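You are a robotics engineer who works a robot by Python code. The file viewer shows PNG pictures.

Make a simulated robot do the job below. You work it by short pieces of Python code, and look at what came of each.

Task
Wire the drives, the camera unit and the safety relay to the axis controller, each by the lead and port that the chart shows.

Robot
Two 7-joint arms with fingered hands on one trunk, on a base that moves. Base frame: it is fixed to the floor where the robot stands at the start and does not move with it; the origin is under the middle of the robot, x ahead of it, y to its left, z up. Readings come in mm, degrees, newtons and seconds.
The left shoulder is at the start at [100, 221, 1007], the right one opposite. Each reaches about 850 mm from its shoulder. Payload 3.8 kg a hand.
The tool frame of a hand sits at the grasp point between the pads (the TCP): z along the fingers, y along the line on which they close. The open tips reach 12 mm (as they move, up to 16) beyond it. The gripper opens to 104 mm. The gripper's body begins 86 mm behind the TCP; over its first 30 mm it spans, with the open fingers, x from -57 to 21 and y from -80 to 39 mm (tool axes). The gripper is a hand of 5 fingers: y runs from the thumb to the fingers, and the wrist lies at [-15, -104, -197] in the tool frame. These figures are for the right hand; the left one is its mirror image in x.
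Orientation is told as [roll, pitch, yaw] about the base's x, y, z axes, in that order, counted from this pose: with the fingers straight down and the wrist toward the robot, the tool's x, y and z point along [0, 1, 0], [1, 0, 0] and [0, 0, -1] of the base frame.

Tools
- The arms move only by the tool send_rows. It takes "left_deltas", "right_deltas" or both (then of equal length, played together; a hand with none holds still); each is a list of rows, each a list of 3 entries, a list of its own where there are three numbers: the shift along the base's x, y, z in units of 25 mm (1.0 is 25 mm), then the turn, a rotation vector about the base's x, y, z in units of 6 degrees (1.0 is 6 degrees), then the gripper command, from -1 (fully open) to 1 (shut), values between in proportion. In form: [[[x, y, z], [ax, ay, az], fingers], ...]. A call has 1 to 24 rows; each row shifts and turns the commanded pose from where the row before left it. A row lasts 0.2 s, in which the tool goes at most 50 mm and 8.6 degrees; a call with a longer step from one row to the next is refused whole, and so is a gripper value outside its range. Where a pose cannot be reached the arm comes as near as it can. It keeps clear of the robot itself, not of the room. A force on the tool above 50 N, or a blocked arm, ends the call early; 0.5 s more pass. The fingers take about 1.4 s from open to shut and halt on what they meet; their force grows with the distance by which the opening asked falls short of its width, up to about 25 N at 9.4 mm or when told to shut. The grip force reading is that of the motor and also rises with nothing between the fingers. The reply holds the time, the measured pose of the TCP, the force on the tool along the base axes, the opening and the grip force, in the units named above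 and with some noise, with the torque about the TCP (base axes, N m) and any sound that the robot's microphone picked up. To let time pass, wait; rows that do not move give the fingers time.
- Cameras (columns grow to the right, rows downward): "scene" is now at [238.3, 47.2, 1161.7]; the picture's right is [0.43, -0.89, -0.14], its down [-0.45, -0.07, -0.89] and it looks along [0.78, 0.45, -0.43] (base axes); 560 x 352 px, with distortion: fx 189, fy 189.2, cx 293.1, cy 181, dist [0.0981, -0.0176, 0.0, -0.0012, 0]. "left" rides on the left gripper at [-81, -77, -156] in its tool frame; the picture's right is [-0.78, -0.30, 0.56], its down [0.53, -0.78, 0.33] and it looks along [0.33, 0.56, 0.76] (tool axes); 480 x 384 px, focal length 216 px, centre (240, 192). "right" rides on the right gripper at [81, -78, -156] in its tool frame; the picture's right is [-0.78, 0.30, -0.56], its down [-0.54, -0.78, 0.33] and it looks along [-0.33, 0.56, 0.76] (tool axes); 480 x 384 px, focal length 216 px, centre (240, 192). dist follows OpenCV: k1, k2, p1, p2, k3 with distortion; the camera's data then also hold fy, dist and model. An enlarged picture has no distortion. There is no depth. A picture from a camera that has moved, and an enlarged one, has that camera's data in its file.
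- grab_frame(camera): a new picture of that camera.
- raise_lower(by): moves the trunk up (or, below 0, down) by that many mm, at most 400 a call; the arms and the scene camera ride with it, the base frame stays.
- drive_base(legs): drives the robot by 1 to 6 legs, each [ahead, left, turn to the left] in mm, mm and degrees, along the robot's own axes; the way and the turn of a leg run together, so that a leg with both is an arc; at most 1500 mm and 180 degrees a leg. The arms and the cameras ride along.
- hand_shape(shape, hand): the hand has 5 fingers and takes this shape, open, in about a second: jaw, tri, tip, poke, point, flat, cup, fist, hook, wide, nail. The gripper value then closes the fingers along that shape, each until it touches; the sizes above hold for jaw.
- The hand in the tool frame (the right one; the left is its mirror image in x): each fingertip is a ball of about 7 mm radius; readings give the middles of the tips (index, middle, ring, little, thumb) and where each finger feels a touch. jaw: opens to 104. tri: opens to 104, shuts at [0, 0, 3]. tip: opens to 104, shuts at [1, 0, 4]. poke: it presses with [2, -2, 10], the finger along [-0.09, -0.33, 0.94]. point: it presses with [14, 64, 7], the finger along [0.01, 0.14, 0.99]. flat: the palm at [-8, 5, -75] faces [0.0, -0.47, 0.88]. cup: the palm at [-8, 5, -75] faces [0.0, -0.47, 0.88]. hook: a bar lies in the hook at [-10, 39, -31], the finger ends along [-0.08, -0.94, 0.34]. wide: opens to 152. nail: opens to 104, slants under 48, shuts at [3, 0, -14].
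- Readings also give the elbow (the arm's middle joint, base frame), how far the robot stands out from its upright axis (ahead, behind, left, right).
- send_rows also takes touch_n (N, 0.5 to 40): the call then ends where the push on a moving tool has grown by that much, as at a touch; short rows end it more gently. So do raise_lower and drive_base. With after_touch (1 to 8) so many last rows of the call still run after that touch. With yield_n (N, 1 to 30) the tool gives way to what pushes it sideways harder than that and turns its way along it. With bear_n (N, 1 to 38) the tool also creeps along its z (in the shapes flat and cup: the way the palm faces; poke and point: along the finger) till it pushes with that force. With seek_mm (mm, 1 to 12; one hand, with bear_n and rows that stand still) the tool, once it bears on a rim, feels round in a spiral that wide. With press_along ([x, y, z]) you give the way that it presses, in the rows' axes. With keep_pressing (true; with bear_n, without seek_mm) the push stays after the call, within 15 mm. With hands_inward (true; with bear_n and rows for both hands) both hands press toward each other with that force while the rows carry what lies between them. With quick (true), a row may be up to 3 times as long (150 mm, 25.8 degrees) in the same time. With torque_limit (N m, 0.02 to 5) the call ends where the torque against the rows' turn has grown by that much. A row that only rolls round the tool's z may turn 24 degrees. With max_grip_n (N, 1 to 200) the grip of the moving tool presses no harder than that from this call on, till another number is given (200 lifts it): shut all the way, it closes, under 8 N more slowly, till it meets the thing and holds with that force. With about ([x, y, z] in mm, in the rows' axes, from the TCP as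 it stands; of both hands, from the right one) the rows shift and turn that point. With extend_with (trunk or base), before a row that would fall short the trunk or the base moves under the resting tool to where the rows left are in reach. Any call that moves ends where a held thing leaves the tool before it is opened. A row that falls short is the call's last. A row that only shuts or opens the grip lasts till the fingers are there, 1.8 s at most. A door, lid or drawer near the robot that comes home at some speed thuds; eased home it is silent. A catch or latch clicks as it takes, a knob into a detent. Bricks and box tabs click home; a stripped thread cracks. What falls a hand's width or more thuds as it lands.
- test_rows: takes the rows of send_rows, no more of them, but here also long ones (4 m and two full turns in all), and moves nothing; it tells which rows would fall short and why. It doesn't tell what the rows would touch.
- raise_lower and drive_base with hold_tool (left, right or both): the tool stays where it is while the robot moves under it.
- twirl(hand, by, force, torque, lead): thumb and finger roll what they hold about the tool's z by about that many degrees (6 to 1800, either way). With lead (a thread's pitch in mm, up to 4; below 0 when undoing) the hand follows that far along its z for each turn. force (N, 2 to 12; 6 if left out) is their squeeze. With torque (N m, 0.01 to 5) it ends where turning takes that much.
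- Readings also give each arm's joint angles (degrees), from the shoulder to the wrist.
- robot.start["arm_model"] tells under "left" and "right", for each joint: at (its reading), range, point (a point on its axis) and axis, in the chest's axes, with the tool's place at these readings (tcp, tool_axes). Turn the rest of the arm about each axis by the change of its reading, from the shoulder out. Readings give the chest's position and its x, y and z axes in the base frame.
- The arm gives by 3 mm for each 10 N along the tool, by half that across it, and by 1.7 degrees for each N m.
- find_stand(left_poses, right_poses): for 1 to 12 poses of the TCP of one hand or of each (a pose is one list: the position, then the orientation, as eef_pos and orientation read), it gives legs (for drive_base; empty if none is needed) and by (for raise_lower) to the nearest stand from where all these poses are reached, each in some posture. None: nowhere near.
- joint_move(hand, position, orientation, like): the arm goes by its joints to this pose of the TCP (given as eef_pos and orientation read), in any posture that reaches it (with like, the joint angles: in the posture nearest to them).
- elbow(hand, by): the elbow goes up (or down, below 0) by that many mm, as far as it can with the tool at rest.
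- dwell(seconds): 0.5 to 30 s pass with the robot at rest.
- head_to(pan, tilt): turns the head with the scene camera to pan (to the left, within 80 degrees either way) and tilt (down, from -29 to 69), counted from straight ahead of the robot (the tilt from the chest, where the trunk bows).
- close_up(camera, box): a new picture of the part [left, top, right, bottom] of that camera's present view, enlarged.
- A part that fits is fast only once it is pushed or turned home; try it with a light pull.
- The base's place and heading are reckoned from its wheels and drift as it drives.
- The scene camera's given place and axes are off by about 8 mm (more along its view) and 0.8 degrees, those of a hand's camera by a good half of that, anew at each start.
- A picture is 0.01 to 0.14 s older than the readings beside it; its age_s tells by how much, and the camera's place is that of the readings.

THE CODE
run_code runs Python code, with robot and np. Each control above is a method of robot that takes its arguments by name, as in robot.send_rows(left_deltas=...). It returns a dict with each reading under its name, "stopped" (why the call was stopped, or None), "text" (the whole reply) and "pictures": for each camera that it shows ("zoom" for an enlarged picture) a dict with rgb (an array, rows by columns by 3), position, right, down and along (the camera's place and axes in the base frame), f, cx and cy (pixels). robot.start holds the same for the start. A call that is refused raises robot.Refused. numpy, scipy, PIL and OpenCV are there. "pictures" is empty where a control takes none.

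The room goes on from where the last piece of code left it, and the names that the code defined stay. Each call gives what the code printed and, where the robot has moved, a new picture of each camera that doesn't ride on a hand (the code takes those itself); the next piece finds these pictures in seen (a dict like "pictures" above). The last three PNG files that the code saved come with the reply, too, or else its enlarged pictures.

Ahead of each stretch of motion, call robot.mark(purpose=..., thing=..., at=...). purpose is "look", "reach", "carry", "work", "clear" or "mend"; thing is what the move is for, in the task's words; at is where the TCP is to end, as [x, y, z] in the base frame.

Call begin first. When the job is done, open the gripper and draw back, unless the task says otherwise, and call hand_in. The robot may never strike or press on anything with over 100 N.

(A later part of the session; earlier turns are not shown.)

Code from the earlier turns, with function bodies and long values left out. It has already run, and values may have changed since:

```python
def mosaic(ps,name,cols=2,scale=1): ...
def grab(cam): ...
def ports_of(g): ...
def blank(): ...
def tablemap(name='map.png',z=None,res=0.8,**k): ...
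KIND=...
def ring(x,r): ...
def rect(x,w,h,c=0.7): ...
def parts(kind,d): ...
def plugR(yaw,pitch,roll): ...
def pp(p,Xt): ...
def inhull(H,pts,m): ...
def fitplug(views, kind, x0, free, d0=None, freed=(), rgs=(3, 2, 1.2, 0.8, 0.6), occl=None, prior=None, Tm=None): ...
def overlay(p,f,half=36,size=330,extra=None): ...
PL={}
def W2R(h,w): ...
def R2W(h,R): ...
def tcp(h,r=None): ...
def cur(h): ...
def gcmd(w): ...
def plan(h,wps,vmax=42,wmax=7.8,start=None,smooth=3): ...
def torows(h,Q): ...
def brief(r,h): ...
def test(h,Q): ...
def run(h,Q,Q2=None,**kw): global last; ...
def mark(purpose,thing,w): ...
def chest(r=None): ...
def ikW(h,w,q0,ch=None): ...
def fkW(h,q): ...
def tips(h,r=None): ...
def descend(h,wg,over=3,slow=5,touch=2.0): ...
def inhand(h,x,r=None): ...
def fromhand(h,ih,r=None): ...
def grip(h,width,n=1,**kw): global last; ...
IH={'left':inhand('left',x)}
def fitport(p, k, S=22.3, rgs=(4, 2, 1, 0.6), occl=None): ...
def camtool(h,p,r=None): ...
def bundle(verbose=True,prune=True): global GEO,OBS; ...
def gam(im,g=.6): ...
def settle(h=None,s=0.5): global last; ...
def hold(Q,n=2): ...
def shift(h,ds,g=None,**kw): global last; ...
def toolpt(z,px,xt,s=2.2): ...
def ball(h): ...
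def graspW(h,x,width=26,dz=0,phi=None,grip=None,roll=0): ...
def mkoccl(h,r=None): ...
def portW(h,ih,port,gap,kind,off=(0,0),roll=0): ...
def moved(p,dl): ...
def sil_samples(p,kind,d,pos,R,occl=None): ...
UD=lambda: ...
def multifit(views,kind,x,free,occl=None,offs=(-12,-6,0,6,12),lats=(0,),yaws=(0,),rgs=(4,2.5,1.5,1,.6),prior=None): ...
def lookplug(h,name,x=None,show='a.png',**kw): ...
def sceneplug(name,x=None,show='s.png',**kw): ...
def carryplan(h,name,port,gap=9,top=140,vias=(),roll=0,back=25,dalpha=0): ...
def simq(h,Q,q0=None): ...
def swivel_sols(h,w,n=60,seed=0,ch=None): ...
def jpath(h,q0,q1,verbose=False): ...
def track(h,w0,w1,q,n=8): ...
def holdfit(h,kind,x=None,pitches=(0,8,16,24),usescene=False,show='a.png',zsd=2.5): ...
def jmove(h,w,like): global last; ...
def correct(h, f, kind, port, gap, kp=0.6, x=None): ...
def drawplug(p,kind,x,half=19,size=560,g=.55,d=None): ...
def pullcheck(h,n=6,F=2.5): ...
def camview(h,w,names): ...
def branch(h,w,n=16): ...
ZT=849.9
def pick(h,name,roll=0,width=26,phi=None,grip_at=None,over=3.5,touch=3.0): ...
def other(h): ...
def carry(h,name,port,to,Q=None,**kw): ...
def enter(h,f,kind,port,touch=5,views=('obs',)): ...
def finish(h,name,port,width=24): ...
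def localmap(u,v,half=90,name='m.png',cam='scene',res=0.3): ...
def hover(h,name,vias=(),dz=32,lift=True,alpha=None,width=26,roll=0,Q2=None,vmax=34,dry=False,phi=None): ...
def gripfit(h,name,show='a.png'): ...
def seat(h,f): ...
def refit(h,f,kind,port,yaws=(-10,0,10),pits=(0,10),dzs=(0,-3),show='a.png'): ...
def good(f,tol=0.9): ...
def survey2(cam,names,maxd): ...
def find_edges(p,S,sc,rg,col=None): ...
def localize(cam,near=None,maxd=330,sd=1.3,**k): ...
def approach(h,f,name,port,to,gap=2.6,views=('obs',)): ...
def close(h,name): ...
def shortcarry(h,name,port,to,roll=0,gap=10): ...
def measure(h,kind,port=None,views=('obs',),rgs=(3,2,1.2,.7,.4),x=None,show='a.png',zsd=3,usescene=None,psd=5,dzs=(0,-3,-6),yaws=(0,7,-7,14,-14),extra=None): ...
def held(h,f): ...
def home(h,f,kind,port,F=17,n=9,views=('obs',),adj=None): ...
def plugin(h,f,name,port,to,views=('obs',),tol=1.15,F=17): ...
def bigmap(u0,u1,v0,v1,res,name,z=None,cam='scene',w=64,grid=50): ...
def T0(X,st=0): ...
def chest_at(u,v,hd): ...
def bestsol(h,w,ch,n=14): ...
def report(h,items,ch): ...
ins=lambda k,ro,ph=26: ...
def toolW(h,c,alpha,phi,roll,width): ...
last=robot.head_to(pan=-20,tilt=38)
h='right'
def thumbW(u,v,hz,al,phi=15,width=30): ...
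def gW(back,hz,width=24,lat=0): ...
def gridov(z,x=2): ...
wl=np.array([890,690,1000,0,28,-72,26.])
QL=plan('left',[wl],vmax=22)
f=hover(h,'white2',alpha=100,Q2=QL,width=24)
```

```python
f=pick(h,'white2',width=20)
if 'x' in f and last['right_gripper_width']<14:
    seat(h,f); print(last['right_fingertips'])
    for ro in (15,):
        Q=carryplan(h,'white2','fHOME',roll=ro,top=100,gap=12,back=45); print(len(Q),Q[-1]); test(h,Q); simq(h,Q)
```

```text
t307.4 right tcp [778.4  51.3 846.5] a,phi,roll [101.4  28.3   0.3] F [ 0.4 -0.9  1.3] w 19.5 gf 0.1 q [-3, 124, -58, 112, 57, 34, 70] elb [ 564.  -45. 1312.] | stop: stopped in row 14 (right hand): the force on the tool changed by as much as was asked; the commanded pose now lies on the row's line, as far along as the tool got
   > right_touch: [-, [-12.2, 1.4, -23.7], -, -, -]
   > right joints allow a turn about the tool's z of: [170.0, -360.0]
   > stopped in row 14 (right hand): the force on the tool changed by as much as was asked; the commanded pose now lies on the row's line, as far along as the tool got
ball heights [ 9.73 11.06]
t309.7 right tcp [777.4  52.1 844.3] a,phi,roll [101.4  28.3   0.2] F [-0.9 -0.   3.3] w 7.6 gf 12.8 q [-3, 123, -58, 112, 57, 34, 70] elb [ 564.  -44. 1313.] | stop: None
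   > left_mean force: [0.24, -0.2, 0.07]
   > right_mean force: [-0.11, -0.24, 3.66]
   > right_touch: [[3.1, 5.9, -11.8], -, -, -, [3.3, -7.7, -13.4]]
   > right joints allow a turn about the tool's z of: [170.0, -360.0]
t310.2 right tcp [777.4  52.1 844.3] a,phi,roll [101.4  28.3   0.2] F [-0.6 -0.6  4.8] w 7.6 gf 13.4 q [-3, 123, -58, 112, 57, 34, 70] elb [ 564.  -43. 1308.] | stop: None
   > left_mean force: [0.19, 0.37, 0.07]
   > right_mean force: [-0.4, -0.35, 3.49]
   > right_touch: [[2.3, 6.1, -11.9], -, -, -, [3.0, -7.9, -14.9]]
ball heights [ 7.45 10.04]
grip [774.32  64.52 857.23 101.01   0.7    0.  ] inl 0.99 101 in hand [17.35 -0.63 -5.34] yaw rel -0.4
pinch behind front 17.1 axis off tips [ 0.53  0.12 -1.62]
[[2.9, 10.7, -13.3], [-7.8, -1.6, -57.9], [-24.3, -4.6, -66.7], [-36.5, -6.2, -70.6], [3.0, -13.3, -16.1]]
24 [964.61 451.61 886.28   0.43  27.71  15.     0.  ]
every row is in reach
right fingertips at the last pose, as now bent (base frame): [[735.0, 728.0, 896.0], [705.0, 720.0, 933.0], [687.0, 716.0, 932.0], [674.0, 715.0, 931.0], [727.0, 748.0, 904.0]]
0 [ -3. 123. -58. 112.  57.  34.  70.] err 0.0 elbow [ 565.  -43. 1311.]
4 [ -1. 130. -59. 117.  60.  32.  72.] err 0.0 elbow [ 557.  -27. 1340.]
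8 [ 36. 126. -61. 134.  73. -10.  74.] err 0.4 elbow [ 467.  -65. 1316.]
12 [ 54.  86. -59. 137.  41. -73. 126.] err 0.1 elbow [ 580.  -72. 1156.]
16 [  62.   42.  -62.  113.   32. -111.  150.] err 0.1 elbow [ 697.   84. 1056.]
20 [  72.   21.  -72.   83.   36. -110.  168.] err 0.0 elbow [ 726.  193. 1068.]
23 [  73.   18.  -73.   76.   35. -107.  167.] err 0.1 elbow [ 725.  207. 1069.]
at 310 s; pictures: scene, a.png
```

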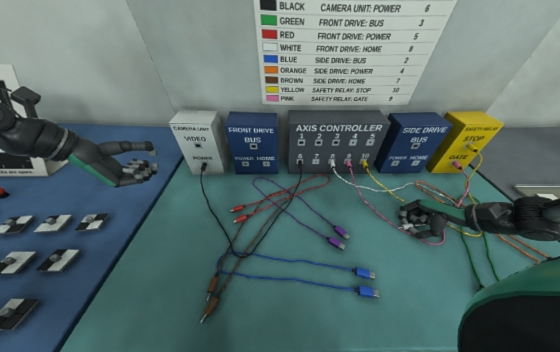

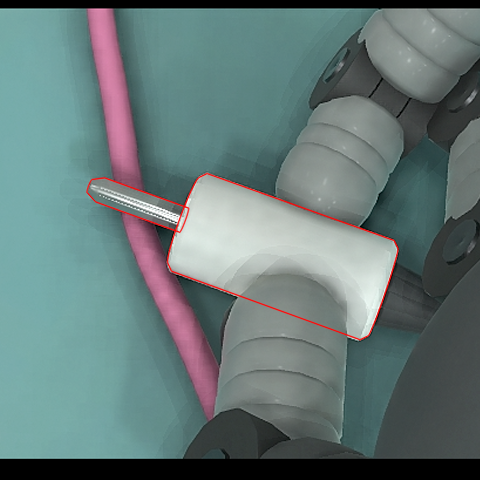

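```python
Q=carryplan(h,'white2','fHOME',roll=20,top=95,gap=11,back=45)
if carry(h,'white2','fHOME','front drive HOME',Q=Q,roll=20):
    f=measure(h,'jack','fHOME')
```

```text
t316.6 right tcp [965.8 452.7 885.4] a,phi,roll [ 0.2 27.5 19.9] F [ 0.5 -0.1 -0.7] w 6.3 gf 13.0 q [63, 16, -56, 80, 23, -110, 160] elb [ 709.  209. 1022.] | stop: None
   > left_mean force: [-0.07, -0.09, -0.15]
   > right_mean force: [0.31, -0.66, -0.36]
   > right_touch: [[3.2, 5.1, -12.3], -, -, -, [4.4, -7.5, -12.6]]
   > right joints allow a turn about the tool's z of: [30.0, -360.0]
right local shift [-0.14 -1.1  -0.24] ['fHOME', 'fPOW', 'fBUS', '7'] res 0.22
left local shift [-0.03 -0.32 -1.22] ['fHOME', 'fPOW', 'fBUS', '1', '7', '2'] res 0.39
hand  [979.54 452.25 899.28   1.92   3.28  19.69] inl 0.91 106
all   [979.84 452.03 896.41   2.02   2.89  19.69] inl 0.93 188 sd [0.07 0.04 0.05 0.2  0.4 ]
TIP-PORT [-9.83  2.41 -1.96] front -23.3
pinch behind front 17.3 axis off tips [ 0.14  1.86 -4.17]
at 317 s; pictures: scene, a.png
```

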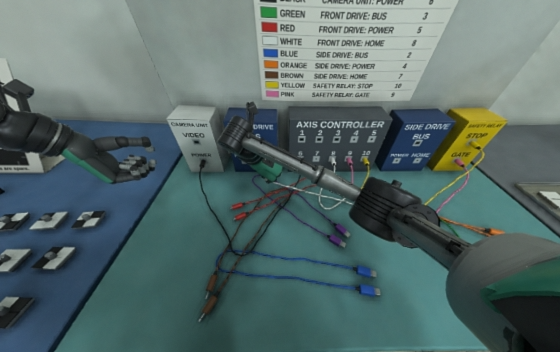

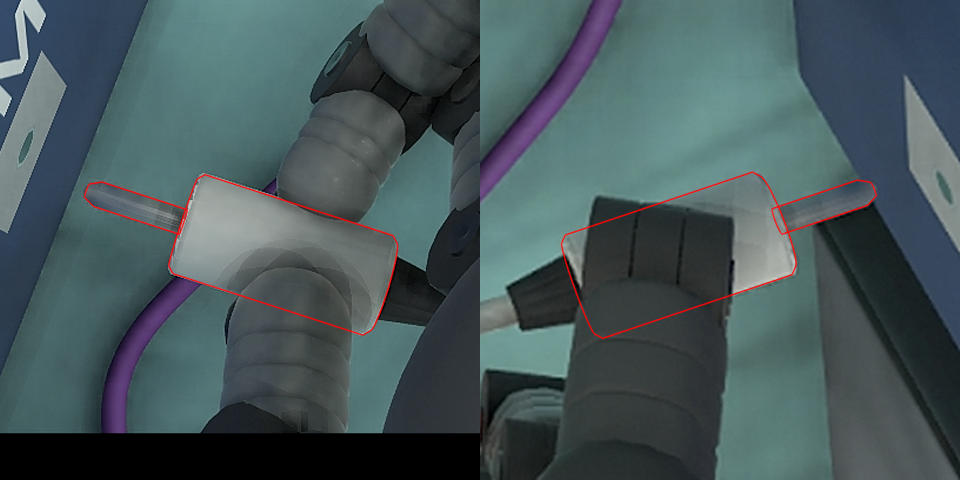

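```python
f=plugin(h,f,'white2','fHOME','front drive HOME')
print(f.get('done'))
if f.get('done'): finish(h,'white2','fHOME'); tablemap()
```

```text
step [ 6.9  -1.44  3.36 -3.06 -3.07 -0.12  0.  ]
t318.5 right tcp [972.7 451.3 889.8] a,phi,roll [-2.9 24.4 19.9] F [ 0.2 -1.  -0.1] w 6.3 gf 12.6 q [64, 14, -54, 75, 24, -111, 159] elb [ 710.  221. 1027.] | stop: None
   > left_mean force: [-0.01, -0.32, 0.02]
   > right_mean force: [0.13, -0.74, -0.5]
   > right_touch: [[2.9, 5.2, -12.2], -, -, -, [3.3, -8.3, -13.7]]
   > right joints allow a turn about the tool's z of: [20.0, -360.0]
right local shift [ 0.35 -0.89  0.71] ['fHOME', 'fPOW', 'fBUS', '7'] res 0.35
left local shift [-0.01 -0.33 -1.26] ['fHOME', 'fPOW', 'fBUS', '1', '7', '2'] res 0.39
hand  [986.77 450.06 901.3    0.02   1.24  19.81] inl 0.91 108
all   [986.84 449.81 898.25   0.07   0.26  19.81] inl 0.91 180 sd [0.07 0.05 0.06 0.22 0.27]
TIP-PORT [-2.31 -0.06  0.22] front -15.81
pinch behind front 16.9 axis off tips [ 0.03  1.48 -6.08]
t320.9 right tcp [980.  450.7 889.9] a,phi,roll [-2.9 24.4 19.9] F [-0.3 -0.2 -0.4] w 6.2 gf 13.1 q [65, 14, -54, 73, 24, -110, 158] elb [ 713.  223. 1031.] | stop: stopped in row 10 (right hand): the force on the tool changed by as much as was asked; the commanded pose now lies on the row's line, as far along as the tool got
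   > right_touch: [[2.6, 5.0, -12.1], -, -, -, [3.7, -8.4, -12.5]]
   > right joints allow a turn about the tool's z of: [30.0, -360.0]
   > stopped in row 10 (right hand): the force on the tool changed by as much as was asked; the commanded pose now lies on the row's line, as far along as the tool got
hand went in by 5.0 mean F [-1.34 -0.76 -0.02]
right local shift [ 0.36 -2.7  -0.23] ['fHOME', 'fPOW', '7'] res 0.11
left local shift [ 0.09 -0.32 -1.32] ['fHOME', 'fPOW', 'fBUS', '1', '2'] res 0.46
hand  [993.36 451.52 898.68  -0.07   1.    19.81] inl 0.85 85
all   [993.46 451.59 899.05  -0.11   0.43  19.81] inl 0.89 132 sd [0.08 0.06 0.08 0.24 0.32]
TIP-PORT [ 4.31 -0.13  0.11] front -9.19
pinch behind front 16.9 axis off tips [ 0.04  3.9  -4.93]
t323.6 right tcp [991.  452.1 888.8] a,phi,roll [-2.9 24.4 19.9] F [-9.4 -2.5  0.1] w 5.7 gf 25.1 q [66, 13, -54, 69, 24, -108, 157] elb [ 713.  225. 1035.] | stop: None
   > left_mean force: [0.07, 0.11, 0.08]
   > right_mean force: [-8.69, -4.66, -0.05]
   > right_touch: [[3.2, 6.0, -11.7], -, -, -, [2.6, -6.2, -12.2]]
   > right joints allow a turn about the tool's z of: [60.0, -360.0]
   > heard: snap
right local shift [ 1.51 -1.46 -0.3 ] ['fPOW', '7'] res 0.01
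left local shift [-0.23  0.1  -1.53] ['fPOW', 'fBUS', '1', '2', 'VIDEO'] res 0.45
hand  [1002.56  450.13  899.13    0.32    0.9    19.81] inl 0.69 42
all   [1002.57  450.47  898.36    1.     -0.2    19.81] inl 0.60 60 sd [0.12 0.11 0.26 0.5  0.69]
TIP-PORT [14.57  0.25 -0.79] front 1.07
pinch behind front 16.1 axis off tips [-0.04  1.67 -4.51]
True
t325.6 right tcp [988.4 450.7 890.1] a,phi,roll [-2.9 24.3 20. ] F [ 3.4 -0.1  0.1] w 4.6 gf 24.7 q [66, 13, -54, 70, 24, -109, 157] elb [ 712.  226. 1033.] | stop: None
   > left_mean force: [0.14, 0.25, -0.05]
   > right_mean force: [0.81, -0.2, -0.01]
   > right_touch: [[4.1, 5.4, -11.1], -, -, -, [3.9, -8.5, -10.2]]
   > right joints allow a turn about the tool's z of: [60.0, -360.0]
pull: hand moved -2.6, force 3.4
t327.1 right tcp [987.1 452.5 889.5] a,phi,roll [-2.9 24.4 20. ] F [ 0.6  0.2 -0.3] w 25.2 gf 0.0 q [66, 13, -54, 71, 24, -109, 157] elb [ 712.  226. 1033.] | stop: None
   > left_mean force: [0.06, 0.14, -0.06]
   > right_mean force: [1.1, 0.03, 0.19]
   > right joints allow a turn about the tool's z of: [60.0, -360.0]
at 327 s; pictures: scene, a.png, map.png
```

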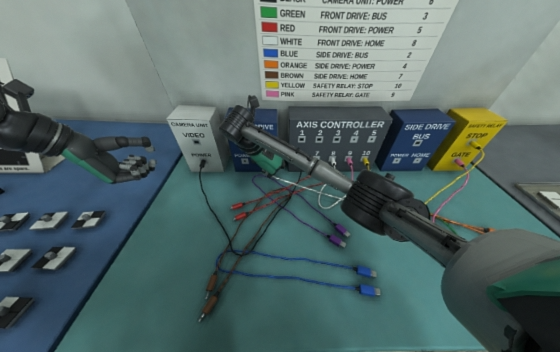

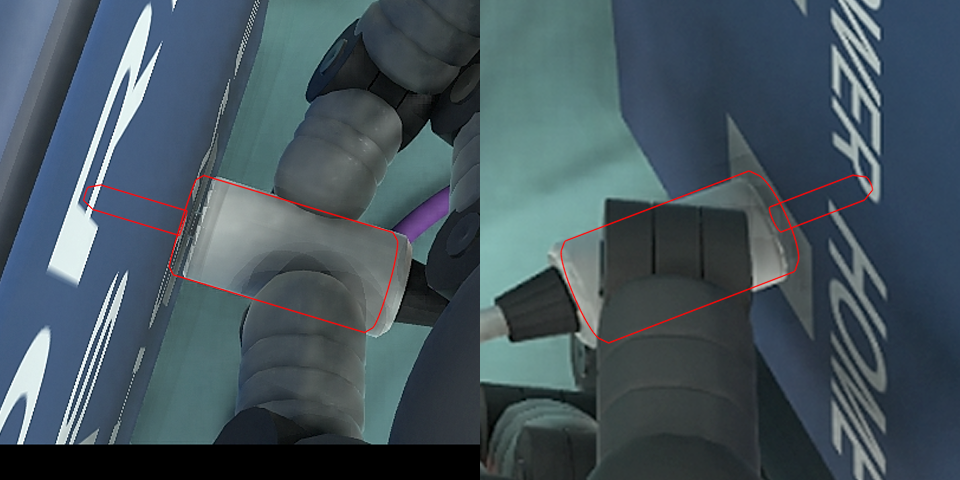

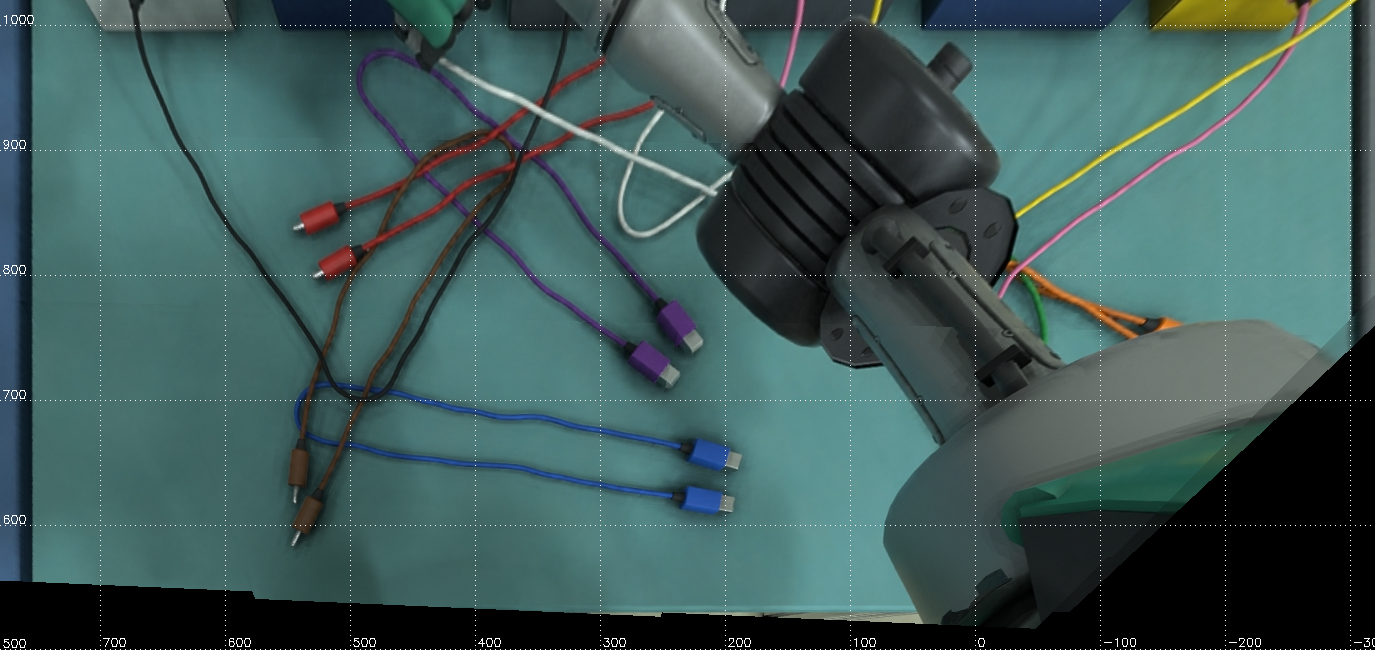

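```python
WHITE=False
fa=sceneplug('red1',show=None); fb=sceneplug('red2',show=None)
fc=sceneplug('brown1',(631,543,178),show=None,yaws=(-6,0,6)); fd=sceneplug('brown2',(596,541,155),show=None,yaws=(-6,0,6))
mosaic([fa['im'],fb['im'],fc['im'],fd['im']],'s.png',4,0.8)
localmap(810,510,100,'m.png')
hover(h,'red1',alpha=114,roll=10,dry=True)
```

```text
red1 scene [840.67 537.64 856.7  113.65] inl 0.77 137
red2 scene [803.35 522.   856.7  120.56] inl 0.75 134
brown1 scene [633.81 542.91 856.75 173.14] inl 0.79 161
brown2 scene [601.47 537.91 856.75 153.07] inl 0.71 158
every row is in reach
right fingertips at the last pose, as now bent (base frame): [[615.0, 784.0, 887.0], [617.0, 752.0, 916.0], [629.0, 736.0, 917.0], [636.0, 725.0, 916.0], [586.0, 758.0, 895.0]]
0 [  66.   13.  -54.   70.   24. -109.  157.] err 0.0 elbow [ 712.  227. 1035.]
4 [  66.   16.  -55.   78.   26. -112.  156.] err 0.0 elbow [ 715.  212. 1038.]
8 [  64.   25.  -59.   94.   30. -103.  136.] err 0.0 elbow [ 712.  165. 1033.]
12 [ 62.  34. -61. 103.  35. -88. 114.] err 0.0 elbow [ 705.  122. 1036.]
16 [ 62.  39. -62. 106.  46. -72.  86.] err 0.1 elbow [ 700.   96. 1042.]
20 [ 61.  40. -63. 103.  58. -62.  62.] err 0.3 elbow [ 698.   93. 1040.]
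22 [ 60.  39. -64. 103.  56. -60.  62.] err 0.1 elbow [ 696.   95. 1035.]
at 327 s; pictures: scene, s.png, m.png
```

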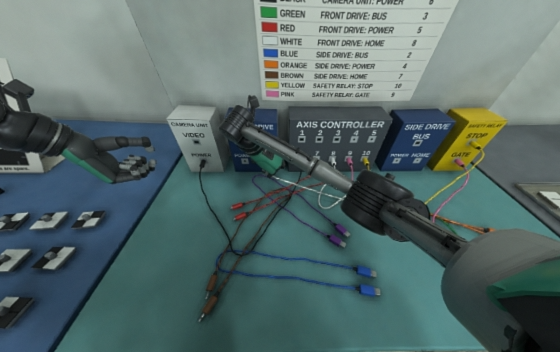

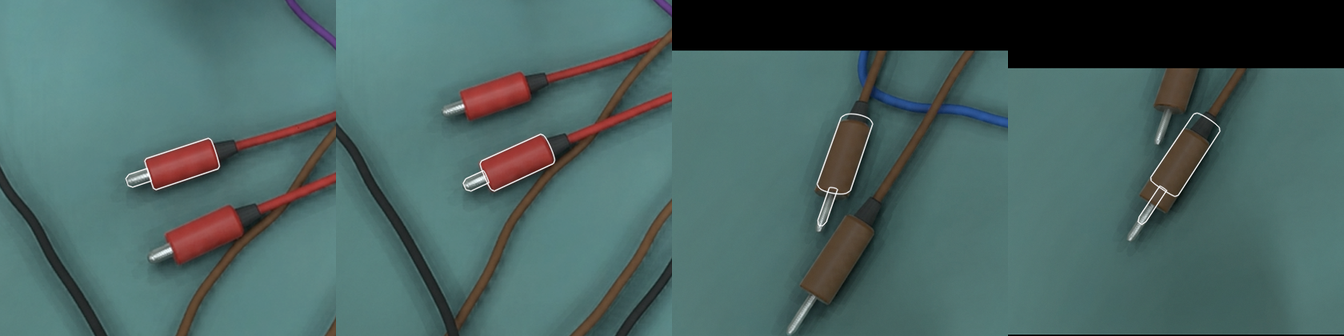

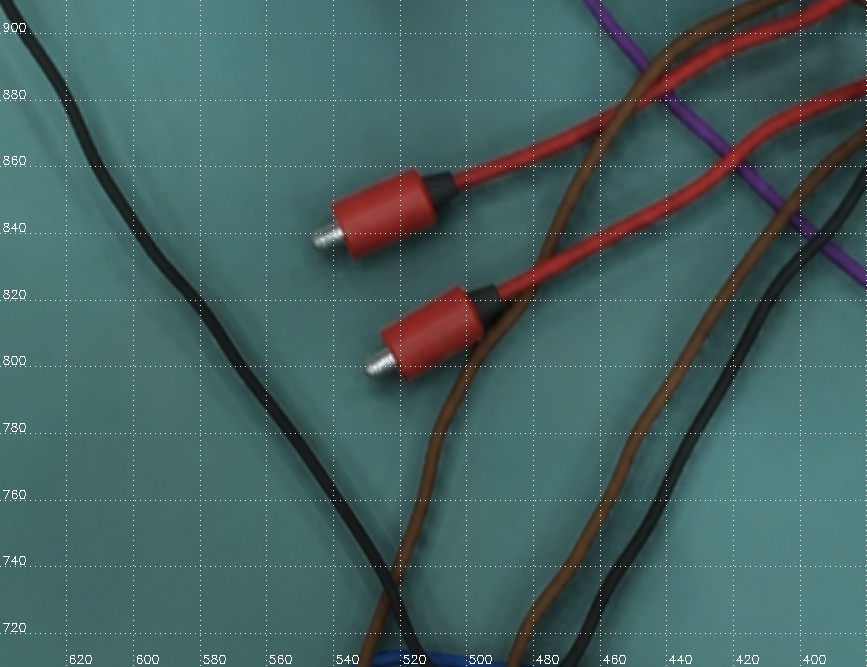

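```python
def pick(h,name,roll=0,width=20,phi=None,grip_at=None,over=3.5,touch=3.0,doclose=True,lat=0):
    kind=KIND[name[:-1]]; x=PL[name].copy(); x[:3]+=plugR(*x[3:])[:,1]*lat
    dz=abs(np.sin(np.radians(roll)))*(width/2+7)
    wg=graspW(h,x,width=width,roll=roll,phi=phi,grip=grip_at,dz=dz); c=cur(h); wg[3]+=360*np.round((c[3]-wg[3])/360)
    a=wg.copy(); a[2]+=min(17,max(c[2]-wg[2]-3,3.5)); b=wg.copy(); b[2]+=2
    Q=plan(h,[a,b],vmax=[6,4],wmax=4,smooth=2); n=int(round(2+over)); ex=np.repeat(b[None],n,0); ex[:,2]-=np.arange(1,n+1)
    run(h,np.r_[Q,ex],touch_n=touch)
    tz=tips(h)[[0,4],2]; print('ball heights',tz-ZT)
    if tz.mean()-ZT>10.7+dz or not doclose:
        print('not closing'); settle(h); f=lookplug(h,name,offs=(0,)); f['held']=False; return f
    f=close(h,name); seat(h,f); print(last[h+'_fingertips'][0],last[h+'_fingertips'][4]); f['held']=held(h,f); return f
f=hover(h,'red1',alpha=114,roll=10,width=20)
if f is not None and f['inl']>0.85: f=pick(h,'red1',roll=10,width=20)
```

```text
t332.8 right tcp [842.1 524.9 877.3] a,phi,roll [114.   27.9   9.6] F [ 0.5  0.5 -0.5] w 20.2 gf 0.0 q [58, 39, -62, 104, 55, -61, 61] elb [ 694.   97. 1028.] | stop: None
   > left_mean force: [-0.01, 0.09, -0.16]
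   > right_mean force: [0.04, 0.18, -0.23]
   > right joints allow a turn about the tool's z of: [140.0, -140.0]
red1 hand [840.06 536.53 856.7  114.32] inl 0.95 101
t335.9 right tcp [843.7 524.3 848.7] a,phi,roll [113.8  28.1  10.2] F [1.  0.1 1.6] w 20.2 gf 0.0 q [56, 38, -63, 101, 54, -58, 60] elb [ 688.   96. 1021.] | stop: stopped in row 13 (right hand): the force on the tool changed by as much as was asked; the commanded pose now lies on the row's line, as far along as the tool got
   > right_touch: [[-3.3, 21.3, -8.3], -, -, -, [-2.8, -35.6, -11.2]]
   > right joints allow a turn about the tool's z of: [140.0, -120.0]
   > stopped in row 13 (right hand): the force on the tool changed by as much as was asked; the commanded pose now lies on the row's line, as far along as the tool got
ball heights [ 9.5  16.52]
t338.1 right tcp [842.9 525.8 847.1] a,phi,roll [113.8  28.2  10.1] F [0.1 0.6 3.6] w 7.8 gf 13.2 q [56, 38, -63, 101, 54, -58, 60] elb [ 686.   94. 1017.] | stop: None
   > left_mean force: [0.18, 0.15, 0.01]
   > right_mean force: [-0.03, 0.18, 2.98]
   > right_touch: [[0.9, 6.3, -9.1], -, -, -, [3.1, -8.1, -9.0]]
   > right joints allow a turn about the tool's z of: [140.0, -120.0]
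t338.6 right tcp [842.9 525.9 847.2] a,phi,roll [113.9  28.2  10.1] F [-0.2 -0.5  3.9] w 7.8 gf 13.4 q [56, 38, -63, 101, 54, -58, 60] elb [ 686.   94. 1017.] | stop: None
   > left_mean force: [-0.36, -0.11, -0.28]
   > right_mean force: [-0.3, 0.33, 3.17]
   > right_touch: [[1.3, 5.8, -8.8], -, -, -, [2.0, -7.4, -9.2]]
ball heights [ 8.99 14.52]
grip [837.46 536.29 856.65 114.88  -0.62   0.  ] inl 0.95 86 in hand [14.62 -2.38 -2.57] yaw rel 1.0
pinch behind front 16.5 axis off tips [-1.08 -0.56 -4.82]
[2.6, 10.5, -14.2] [2.6, -14.1, -15.6]
at 339 s; pictures: scene, a.png
```

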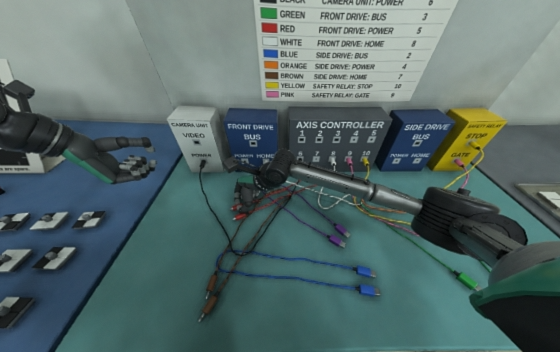

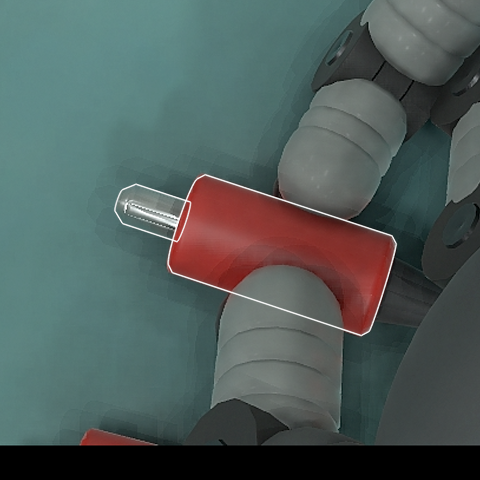

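```python
xt=np.array([898,546,856.7,55,0,0.]); c=cur(h)
wg=graspW(h,xt,width=0,dz=2.5)
a=c.copy(); a[2]+=7; a[0]+=2; b=wg.copy(); b[2]+=5
Q=plan(h,[a,b,wg],vmax=[5,12,3],wmax=6.5); ex=np.repeat(wg[None],4,0); ex[:,2]-=np.arange(1,5)
test(h,Q)
mark('carry','red lead plug clear of its neighbour',wg)
run(h,Q[:-2]); run(h,np.r_[plan(h,[wg],vmax=3,smooth=1),ex],touch_n=2.0)
PL['red1']=fromhand(h,IH[h]); print(PL['red1']); PL['red1'][2]=856.7; PL['red1'][4:]=0
grip(h,20)
f=lookplug(h,'red1',offs=(-4,0,4),lats=(-3,0,3),yaws=(-10,0,10)); print(graspW(h,PL['red1'],width=20)-cur(h),tips(h)[[0,4],2]-ZT)
```

```text
every row is in reach
right fingertips at the last pose, as now bent (base frame): [[647.0, 791.0, 861.0], [627.0, 765.0, 895.0], [619.0, 748.0, 893.0], [615.0, 736.0, 892.0], [624.0, 797.0, 862.0]]
t341.7 right tcp [889.6 534.8 849.2] a,phi,roll [55.5 28.1  0.4] F [ 1.   0.3 -0.3] w 7.9 gf 5.3 q [52, 19, -65, 97, 4, -93, 120] elb [674. 189. 980.] | stop: None
   > right_touch: [[0.8, 4.5, -8.9], -, -, -, [2.0, -7.9, -9.8]]
   > right joints allow a turn about the tool's z of: [80.0, -360.0]
t343.0 right tcp [892.7 536.6 847. ] a,phi,roll [55.  27.9 -0.1] F [-0.3 -0.2  0.6] w 8.1 gf 5.9 q [52, 18, -65, 96, 3, -93, 121] elb [679. 190. 978.] | stop: stopped in row 4 (right hand): the force on the tool changed by as much as was asked; the commanded pose now lies on the row's line, as far along as the tool got
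   > right_touch: [[1.2, 5.1, -9.7], -, -, -, [1.9, -8.0, -10.8]]
   > right joints allow a turn about the tool's z of: [80.0, -360.0]
   > stopped in row 4 (right hand): the force on the tool changed by as much as was asked; the commanded pose now lies on the row's line, as far along as the tool got
[897.49 547.6  856.11  55.85  -1.08 -10.2 ]
t344.5 right tcp [892.9 536.8 846.6] a,phi,roll [55.  27.9 -0.1] F [-0.   0.2 -0.7] w 19.6 gf 0.0 q [52, 18, -65, 96, 3, -93, 121] elb [674. 190. 978.] | stop: None
   > left_mean force: [0.07, 0.0, 0.19]
   > right_mean force: [0.04, -0.12, 0.48]
   > right joints allow a turn about the tool's z of: [80.0, -360.0]
red1 hand [894.87 553.16 856.7   73.2 ] inl 0.99 114
[-1.45  5.04 -1.26 18.17  0.1   0.1   0.  ] [10.63 11.69]
at 345 s; pictures: scene, a.png
```

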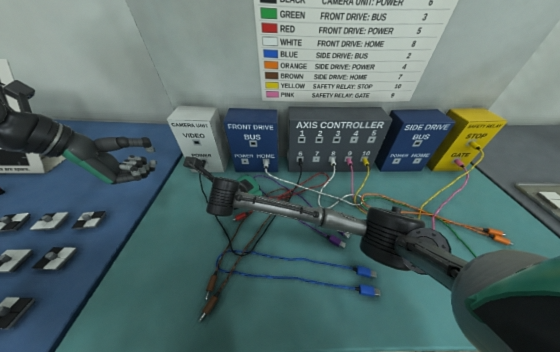

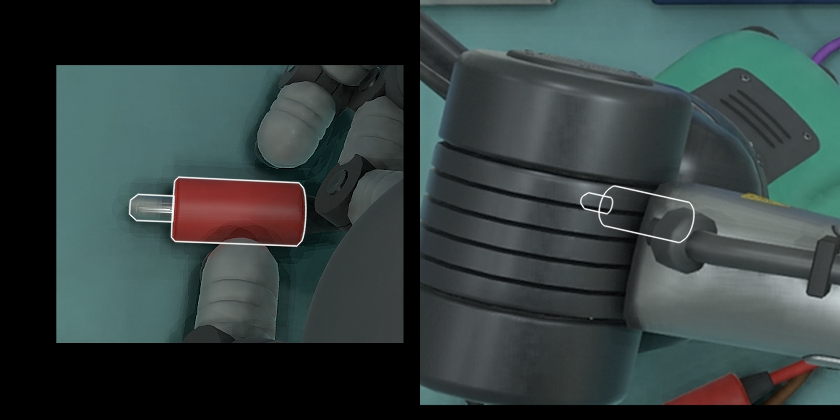

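```python
mark('reach','red lead plug',graspW(h,PL['red1']))
wg=graspW(h,PL['red1'],width=20); b=wg.copy(); b[2]+=1.5; ex=np.repeat(b[None],5,0); ex[:,2]-=np.arange(1,6)
run(h,np.r_[plan(h,[b],vmax=3,wmax=5,smooth=2),ex],touch_n=3)
f=lookplug(h,'red1',offs=(0,),show=None); d=graspW(h,PL['red1'],width=20)-cur(h); print(d,tips(h)[[0,4],2]-ZT)
if np.abs(d[:2]).max()<2.5 and abs(d[3])<5:
    f=close(h,'red1'); seat(h,f); print(last['right_fingertips'])
```

```text
t347.4 right tcp [891.1 542.  844.3] a,phi,roll [73.3 27.7 -0.1] F [ 0.5 -0.1  2.1] w 19.8 gf 0.1 q [52, 26, -64, 100, 10, -78, 107] elb [677. 152. 980.] | stop: stopped in row 10 (right hand): the force on the tool changed by as much as was asked; the commanded pose now lies on the row's line, as far along as the tool got
   > right_touch: [-, [-11.1, 3.4, -24.2], -, -, [-2.1, -20.2, -8.0]]
   > right joints allow a turn about the tool's z of: [110.0, -360.0]
   > stopped in row 10 (right hand): the force on the tool changed by as much as was asked; the commanded pose now lies on the row's line, as far along as the tool got
red1 hand [894.16 551.45 856.7   72.44] inl 0.81 123
[-0.56 -1.83  1.04 -0.89  0.3   0.1   0.  ] [8.34 8.36]
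t349.1 right tcp [890.8 541.5 843.4] a,phi,roll [73.3 27.8 -0.2] F [-0.2 -0.3  2.3] w 9.1 gf 11.2 q [51, 26, -64, 100, 10, -78, 107] elb [675. 149. 983.] | stop: None
   > left_mean force: [0.14, -0.29, -0.06]
   > right_mean force: [0.32, -0.2, 2.07]
   > right_touch: [[2.1, 8.1, -11.9], -, -, -, [1.2, -8.3, -15.6]]
   > right joints allow a turn about the tool's z of: [110.0, -360.0]
t349.6 right tcp [891.  541.4 843.2] a,phi,roll [73.3 27.8 -0.1] F [ 0.5 -0.6  2.9] w 8.7 gf 13.3 q [51, 26, -64, 100, 10, -78, 107] elb [675. 149. 983.] | stop: None
   > left_mean force: [0.04, 0.05, 0.04]
   > right_mean force: [0.35, -0.83, 3.53]
   > right_touch: [[2.6, 6.7, -12.6], -, -, -, [2.5, -8.1, -14.2]]
ball heights [7.88 9.06]
grip [892.82 553.37 856.98  76.96   0.65   0.  ] inl 0.99 82 in hand [17.03 -1.62 -6.6 ] yaw rel 3.6
pinch behind front 15.6 axis off tips [ 1.3  -0.28 -1.57]
[[4.3, 9.2, -14.2], [-7.7, -1.5, -58.8], [-24.7, -6.3, -64.6], [-36.5, -5.3, -69.9], [3.3, -13.1, -16.1]]
at 350 s; pictures: scene, a.png
```

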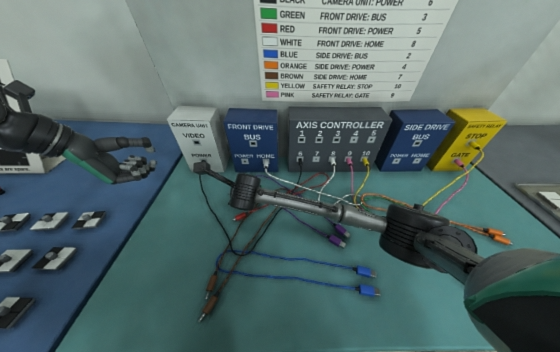

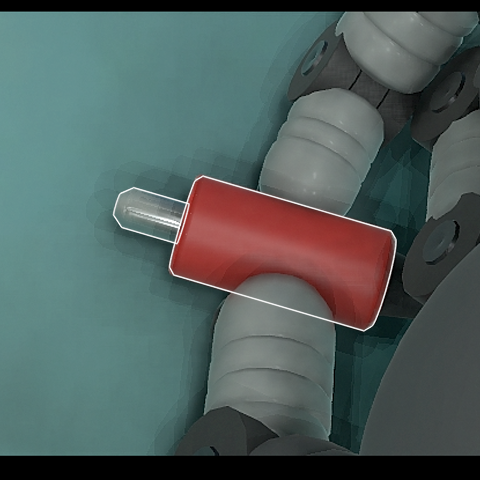

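```python
wp=portW(h,IH[h],'fPOW',10,'barrel',roll=22); print(wp); print(ikW(h,wp,np.array([63,16,-56,80,23,-110,160.])))
if shortcarry(h,'red1','fPOW','front drive POWER',roll=22,gap=11):
    f=measure(h,'barrel','fPOW')
```

```text
[971.63 523.31 885.83  -3.92  25.68  21.87   0.  ]
(array([  68.71,    1.88,  -56.3 ,   59.21,   22.09, -105.97,  162.91]), np.float64(0.03899124975153784))
t354.3 right tcp [971.1 522.7 885.2] a,phi,roll [-3.8 26.  21.6] F [ 0.3 -0.1 -0.1] w 8.3 gf 5.9 q [64, -2, -46, 60, 10, -108, 158] elb [ 689.  295. 1026.] | stop: None
   > left_mean force: [0.17, 0.02, -0.05]
   > right_mean force: [-0.4, -0.2, -0.31]
   > right_touch: [[3.2, 6.1, -12.7], -, -, -, [2.6, -8.3, -14.0]]
   > right joints allow a turn about the tool's z of: [40.0, -360.0]
right local shift [ 0.01 -1.45 -0.29] ['fPOW', 'fBUS'] res 0.07
left local shift [-0.8   1.34 -0.58] ['fPOW', 'fBUS', 'VIDEO', '1', '7', '2'] res 0.27
hand  [983.28 520.27 897.59  -0.83   2.63  21.77] inl 0.92 85
all   [983.23 520.25 897.44  -0.84   2.78  21.77] inl 0.92 135 sd [0.07 0.04 0.08 0.21 0.79]
TIP-PORT [-10.62  -0.33  -1.21] front -19.76
pinch behind front 16.1 axis off tips [ 0.09  1.74 -1.28]
at 355 s; pictures: scene, a.png
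```

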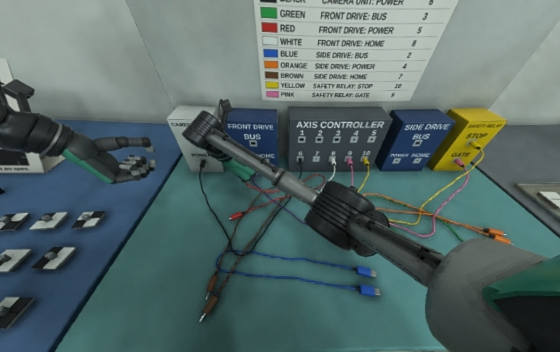

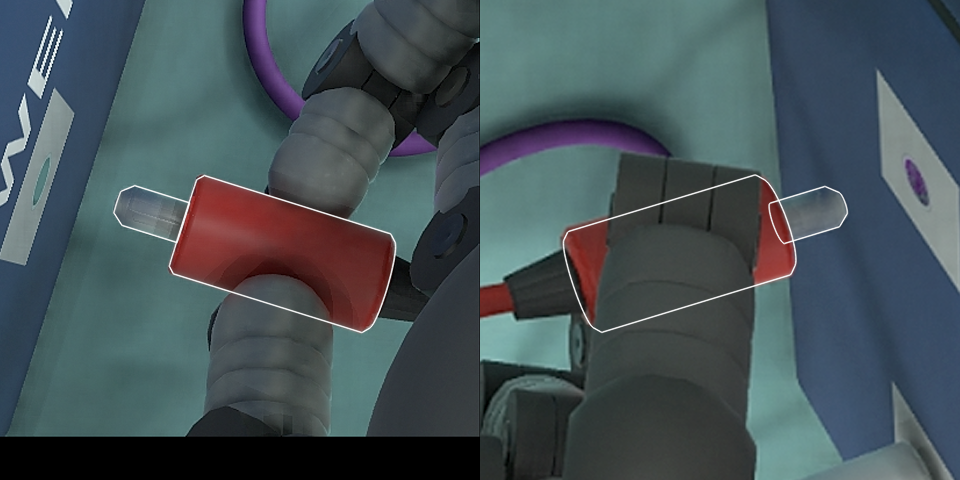

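```python
f=plugin(h,f,'red1','fPOW','front drive POWER')
print(f.get('done'))
if f.get('done'): finish(h,'red1','fPOW'); tablemap()
```

```text
step [ 7.59  0.02  2.26 -0.25 -2.98 -0.17  0.  ]
t356.7 right tcp [979.6 524.4 887.2] a,phi,roll [-3.9 22.9 21.5] F [ 0.1 -0.8  0.5] w 8.2 gf 5.9 q [68, -2, -48, 55, 16, -107, 156] elb [ 697.  301. 1046.] | stop: None
   > left_mean force: [0.36, -0.11, 0.07]
   > right_mean force: [-0.44, 0.23, 0.13]
   > right_touch: [[3.3, 6.3, -13.3], -, -, -, [2.8, -8.3, -12.5]]
   > right joints allow a turn about the tool's z of: [30.0, -360.0]
right local shift [ 2.02 -2.2  -0.25] ['fPOW', 'fBUS'] res 0.02
left local shift [-0.86  1.49 -0.58] ['fPOW', 'fBUS', 'VIDEO', '1', '7', '2'] res 0.24
hand  [989.61 522.24 898.05   0.29   0.04  21.84] inl 0.93 83
all   [989.35 522.24 898.31   0.38   2.93  21.84] inl 0.86 119 sd [0.09 0.04 0.08 0.21 0.31]
TIP-PORT [-2.5   1.1  -0.28] front -11.64
pinch behind front 13.1 axis off tips [ 0.16  1.94 -3.3 ]
step [ 0.34 -0.98  1.26 -1.52 -3.13 -0.25  0.  ]
t358.8 right tcp [980.1 522.3 887.9] a,phi,roll [-5.9 19.8 21.3] F [ 0.2 -0.5 -0.6] w 8.2 gf 5.9 q [70, -2, -50, 51, 20, -107, 156] elb [ 701.  306. 1057.] | stop: None
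   > left_mean force: [0.06, 0.12, -0.03]
   > right_mean force: [-0.07, -0.11, -0.07]
   > right_touch: [[3.4, 6.3, -13.0], -, -, -, [3.1, -8.5, -12.7]]
   > right joints allow a turn about the tool's z of: [30.0, -360.0]
right local shift [ 1.63 -1.73  0.08] ['fPOW'] res 0.01
left local shift [-0.76  1.41 -0.62] ['fPOW', 'fBUS', 'VIDEO', '1', '2'] res 0.28
hand  [991.48 519.63 898.13  -0.59  -0.34  21.89] inl 0.94 86
all   [991.33 519.67 898.97  -0.39   3.03  21.89] inl 0.93 122 sd [0.07 0.04 0.11 0.2  0.35]
TIP-PORT [-0.9  -1.12  0.73] front -10.04
pinch behind front 12.9 axis off tips [ 0.24  2.05 -4.33]
NOT LINED UP
None
at 360 s; pictures: scene, a.png
```

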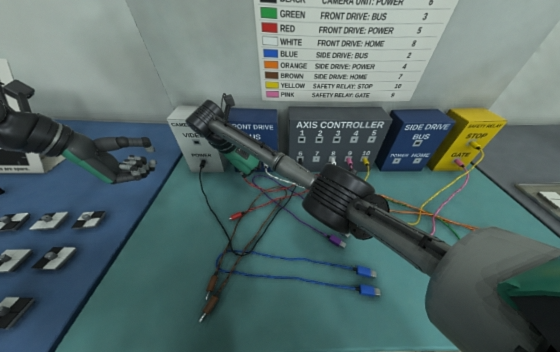

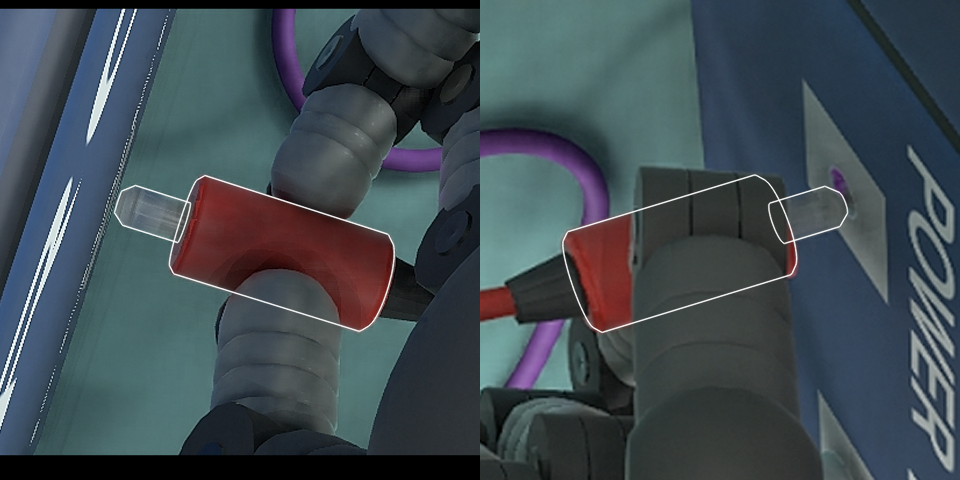

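```python
def rehand(h,f,dal=0,dphi=0,dt=(0,0,0)):
    c=cur(h); mid=tips(h)[[0,4]].mean(0); R0=W2R(h,c); b=R0.T@(mid-c[:3]); w=c.copy(); w[3]+=dal; w[4]+=dphi
    w[:3]=mid+np.array(dt)-W2R(h,w)@b; return w
p,R=tcp(h); print('IP joint u - plug front',(p+R@[2.5,-40,-21])[0]+8-f['x'][0])
w=rehand(h,f,1.0,4,(-0.5,0.9,-0.6))
run(h,hold(plan(h,[w],vmax=3,wmax=2),4))
x=f['x'].copy(); x[:3]+=[-0.5,1.1,-0.6]
f=measure(h,'barrel','fPOW',x=x,zsd=2,psd=3,dzs=(0,-2.5)); IH[h]=inhand(h,f['x'])
p,R=tcp(h); print('IP joint u - plug front',(p+R@[2.5,-40,-21])[0]+8-f['x'][0])
```

```text
IP joint u - plug front -4.961768222552337
t364.2 right tcp [979.6 523.5 888.3] a,phi,roll [-4.9 23.5 21.4] F [0.7 0.5 0.4] w 8.1 gf 5.8 q [69, -1, -51, 55, 18, -106, 158] elb [ 699.  299. 1048.] | stop: None
   > left_mean force: [-0.03, -0.05, 0.08]
   > right_mean force: [0.32, 0.01, 0.05]
   > right_touch: [[0.5, 4.8, -9.4], -, -, -, [3.2, -7.4, -12.9]]
   > right joints allow a turn about the tool's z of: [30.0, -360.0]
right local shift [ 1.02 -2.05 -1.04] ['fPOW', 'fBUS'] res 0.03
left local shift [-0.83  1.42 -0.62] ['fPOW', 'fBUS', 'VIDEO', '1', '7', '2'] res 0.25
hand  [991.79 521.78 898.95  -3.09   2.84  21.89] inl 0.92 83
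all   [991.75 521.75 898.29  -2.96   4.    21.89] inl 0.90 122 sd [0.08 0.04 0.1  0.2  0.34]
TIP-PORT [-1.12  0.23 -0.92] front -10.24
pinch behind front 14.0 axis off tips [ 0.45  2.56 -4.51]
IP joint u - plug front -7.661988650012631
at 365 s; pictures: scene, a.png
```

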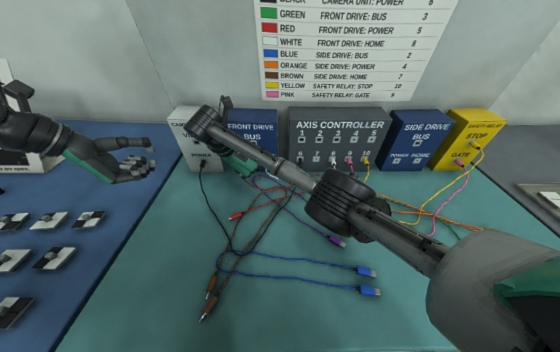

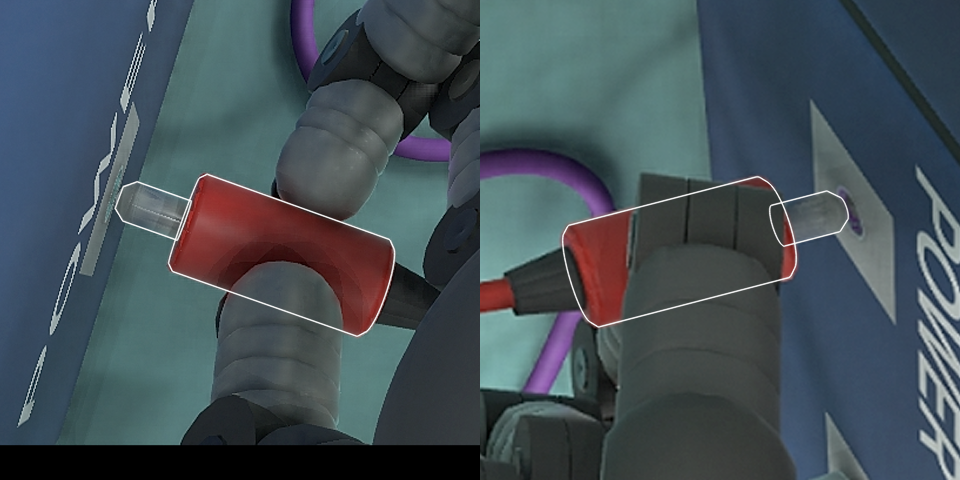

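```python
f=enter(h,f,'barrel','fPOW',touch=4)
print(f['snap'])
```

```text
t366.9 right tcp [983.4 523.1 888.8] a,phi,roll [-4.7 23.5 21.5] F [0.2 1.5 1.6] w 7.1 gf 12.8 q [70, -2, -51, 53, 18, -106, 158] elb [ 700.  299. 1051.] | stop: stopped in row 8 (right hand): the force on the tool changed by as much as was asked; the commanded pose now lies on the row's line, as far along as the tool got
   > right_touch: [[-0.1, 4.9, -8.8], -, -, -, [2.9, -7.9, -11.4]]
   > right joints allow a turn about the tool's z of: [30.0, -360.0]
   > stopped in row 8 (right hand): the force on the tool changed by as much as was asked; the commanded pose now lies on the row's line, as far along as the tool got
hand went in by 2.5 mean F [-0.6   0.78  0.69]
right local shift [ 0.29 -0.9  -0.55] ['fPOW', 'fBUS'] res 0.03
left local shift [-0.76  1.43 -0.63] ['fPOW', 'fBUS', 'VIDEO', '1', '2'] res 0.27
hand  [996.41 520.54 898.68  -4.53   3.6   21.99] inl 0.92 62
all   [996.38 520.56 898.97  -4.41   5.44  21.99] inl 0.85 85 sd [0.11 0.05 0.18 0.26 0.63]
TIP-PORT [ 2.75 -0.04  0.48] front -6.33
pinch behind front 16.3 axis off tips [ 0.58  1.96 -4.46]
False
at 367 s; pictures: scene, a.png
```

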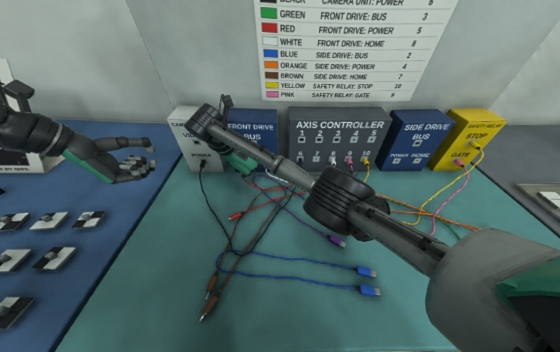

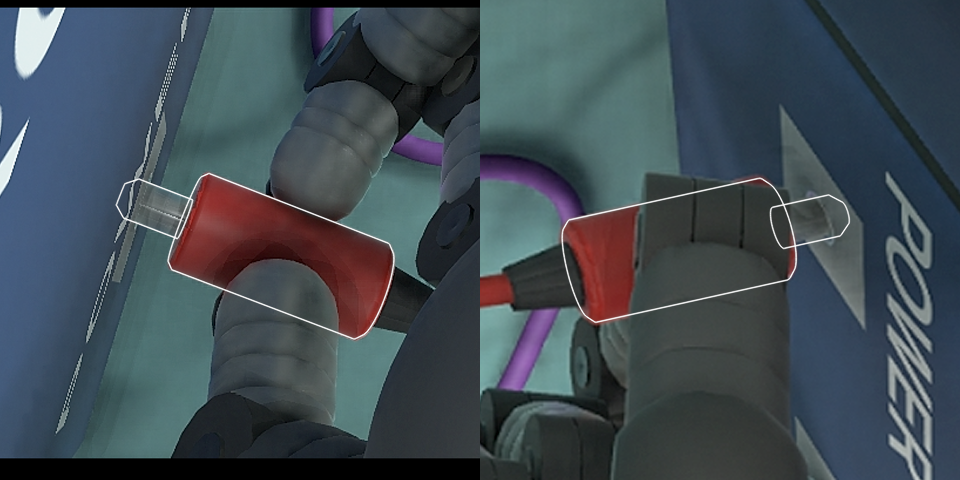

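```python
shift(h,[[0.1,-0.7,0.8]]*2+[[0,0,0]])
f=home(h,f,'barrel','fPOW',adj=(-0.4,0.4))
print(f['snap'])
if f['snap'] and f['tip'][0]>7: finish(h,'red1','fPOW'); tablemap()
```

```text
t368.1 right tcp [983.8 522.4 890.6] a,phi,roll [-4.8 23.3 21.4] F [-0.8  1.5 -0.6] w 7.2 gf 5.9 q [69, -1, -51, 53, 18, -106, 158] elb [ 701.  299. 1052.] | stop: None
   > right_touch: [[-0.6, 5.3, -8.7], -, -, -, [1.9, -8.4, -11.9]]
   > right joints allow a turn about the tool's z of: [30.0, -360.0]
t370.2 right tcp [994.8 522.6 891.6] a,phi,roll [-4.8 23.3 21.4] F [-11.1   0.3   0.4] w 6.5 gf 25.1 q [71, -3, -50, 48, 18, -103, 156] elb [ 703.  307. 1061.] | stop: None
   > left_mean force: [-0.09, -0.09, -0.09]
   > right_mean force: [-8.56, -2.1, -0.13]
   > right_touch: [[1.6, 4.9, -8.5], -, -, -, [1.3, -8.0, -9.4]]
   > right joints allow a turn about the tool's z of: [30.0, -280.0]
   > heard: snap
right no port seen
left local shift [0.67 1.33 0.72] ['fBUS', 'VIDEO'] res 0.05
hand  [1002.39  521.    898.91   -0.12   -0.2    21.99] inl 0.64 28
all   [1002.43  519.61  898.98   -3.34   -0.95   21.99] inl 0.87 52 sd [0.13 0.25 0.51 0.65 1.33]
TIP-PORT [8.56 0.08 0.02] front -0.57
pinch behind front 10.9 axis off tips [ 0.    1.7  -5.78]
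True
t372.3 right tcp [993.7 523.1 889.3] a,phi,roll [-4.8 23.3 21.4] F [ 2.1  3.1 -0.8] w 5.6 gf 24.8 q [71, -2, -50, 50, 18, -104, 156] elb [ 702.  302. 1062.] | stop: None
   > left_mean force: [0.21, -0.02, -0.14]
   > right_mean force: [0.22, 2.75, -0.25]
   > right_touch: [[2.7, 5.2, -7.0], -, -, -, [2.7, -8.2, -9.9]]
   > right joints allow a turn about the tool's z of: [30.0, -360.0]
pull: hand moved -1.1, force 2.1
t374.2 right tcp [993.6 523.  889.5] a,phi,roll [-4.9 23.3 21.4] F [ 0.5 -0.1 -0.8] w 24.6 gf 0.0 q [71, -2, -50, 50, 18, -104, 157] elb [ 699.  304. 1058.] | stop: None
   > left_mean force: [-0.19, -0.11, -0.13]
   > right_mean force: [-0.04, 0.63, -0.28]
   > right joints allow a turn about the tool's z of: [30.0, -360.0]
at 374 s; pictures: scene, a.png, map.png
```

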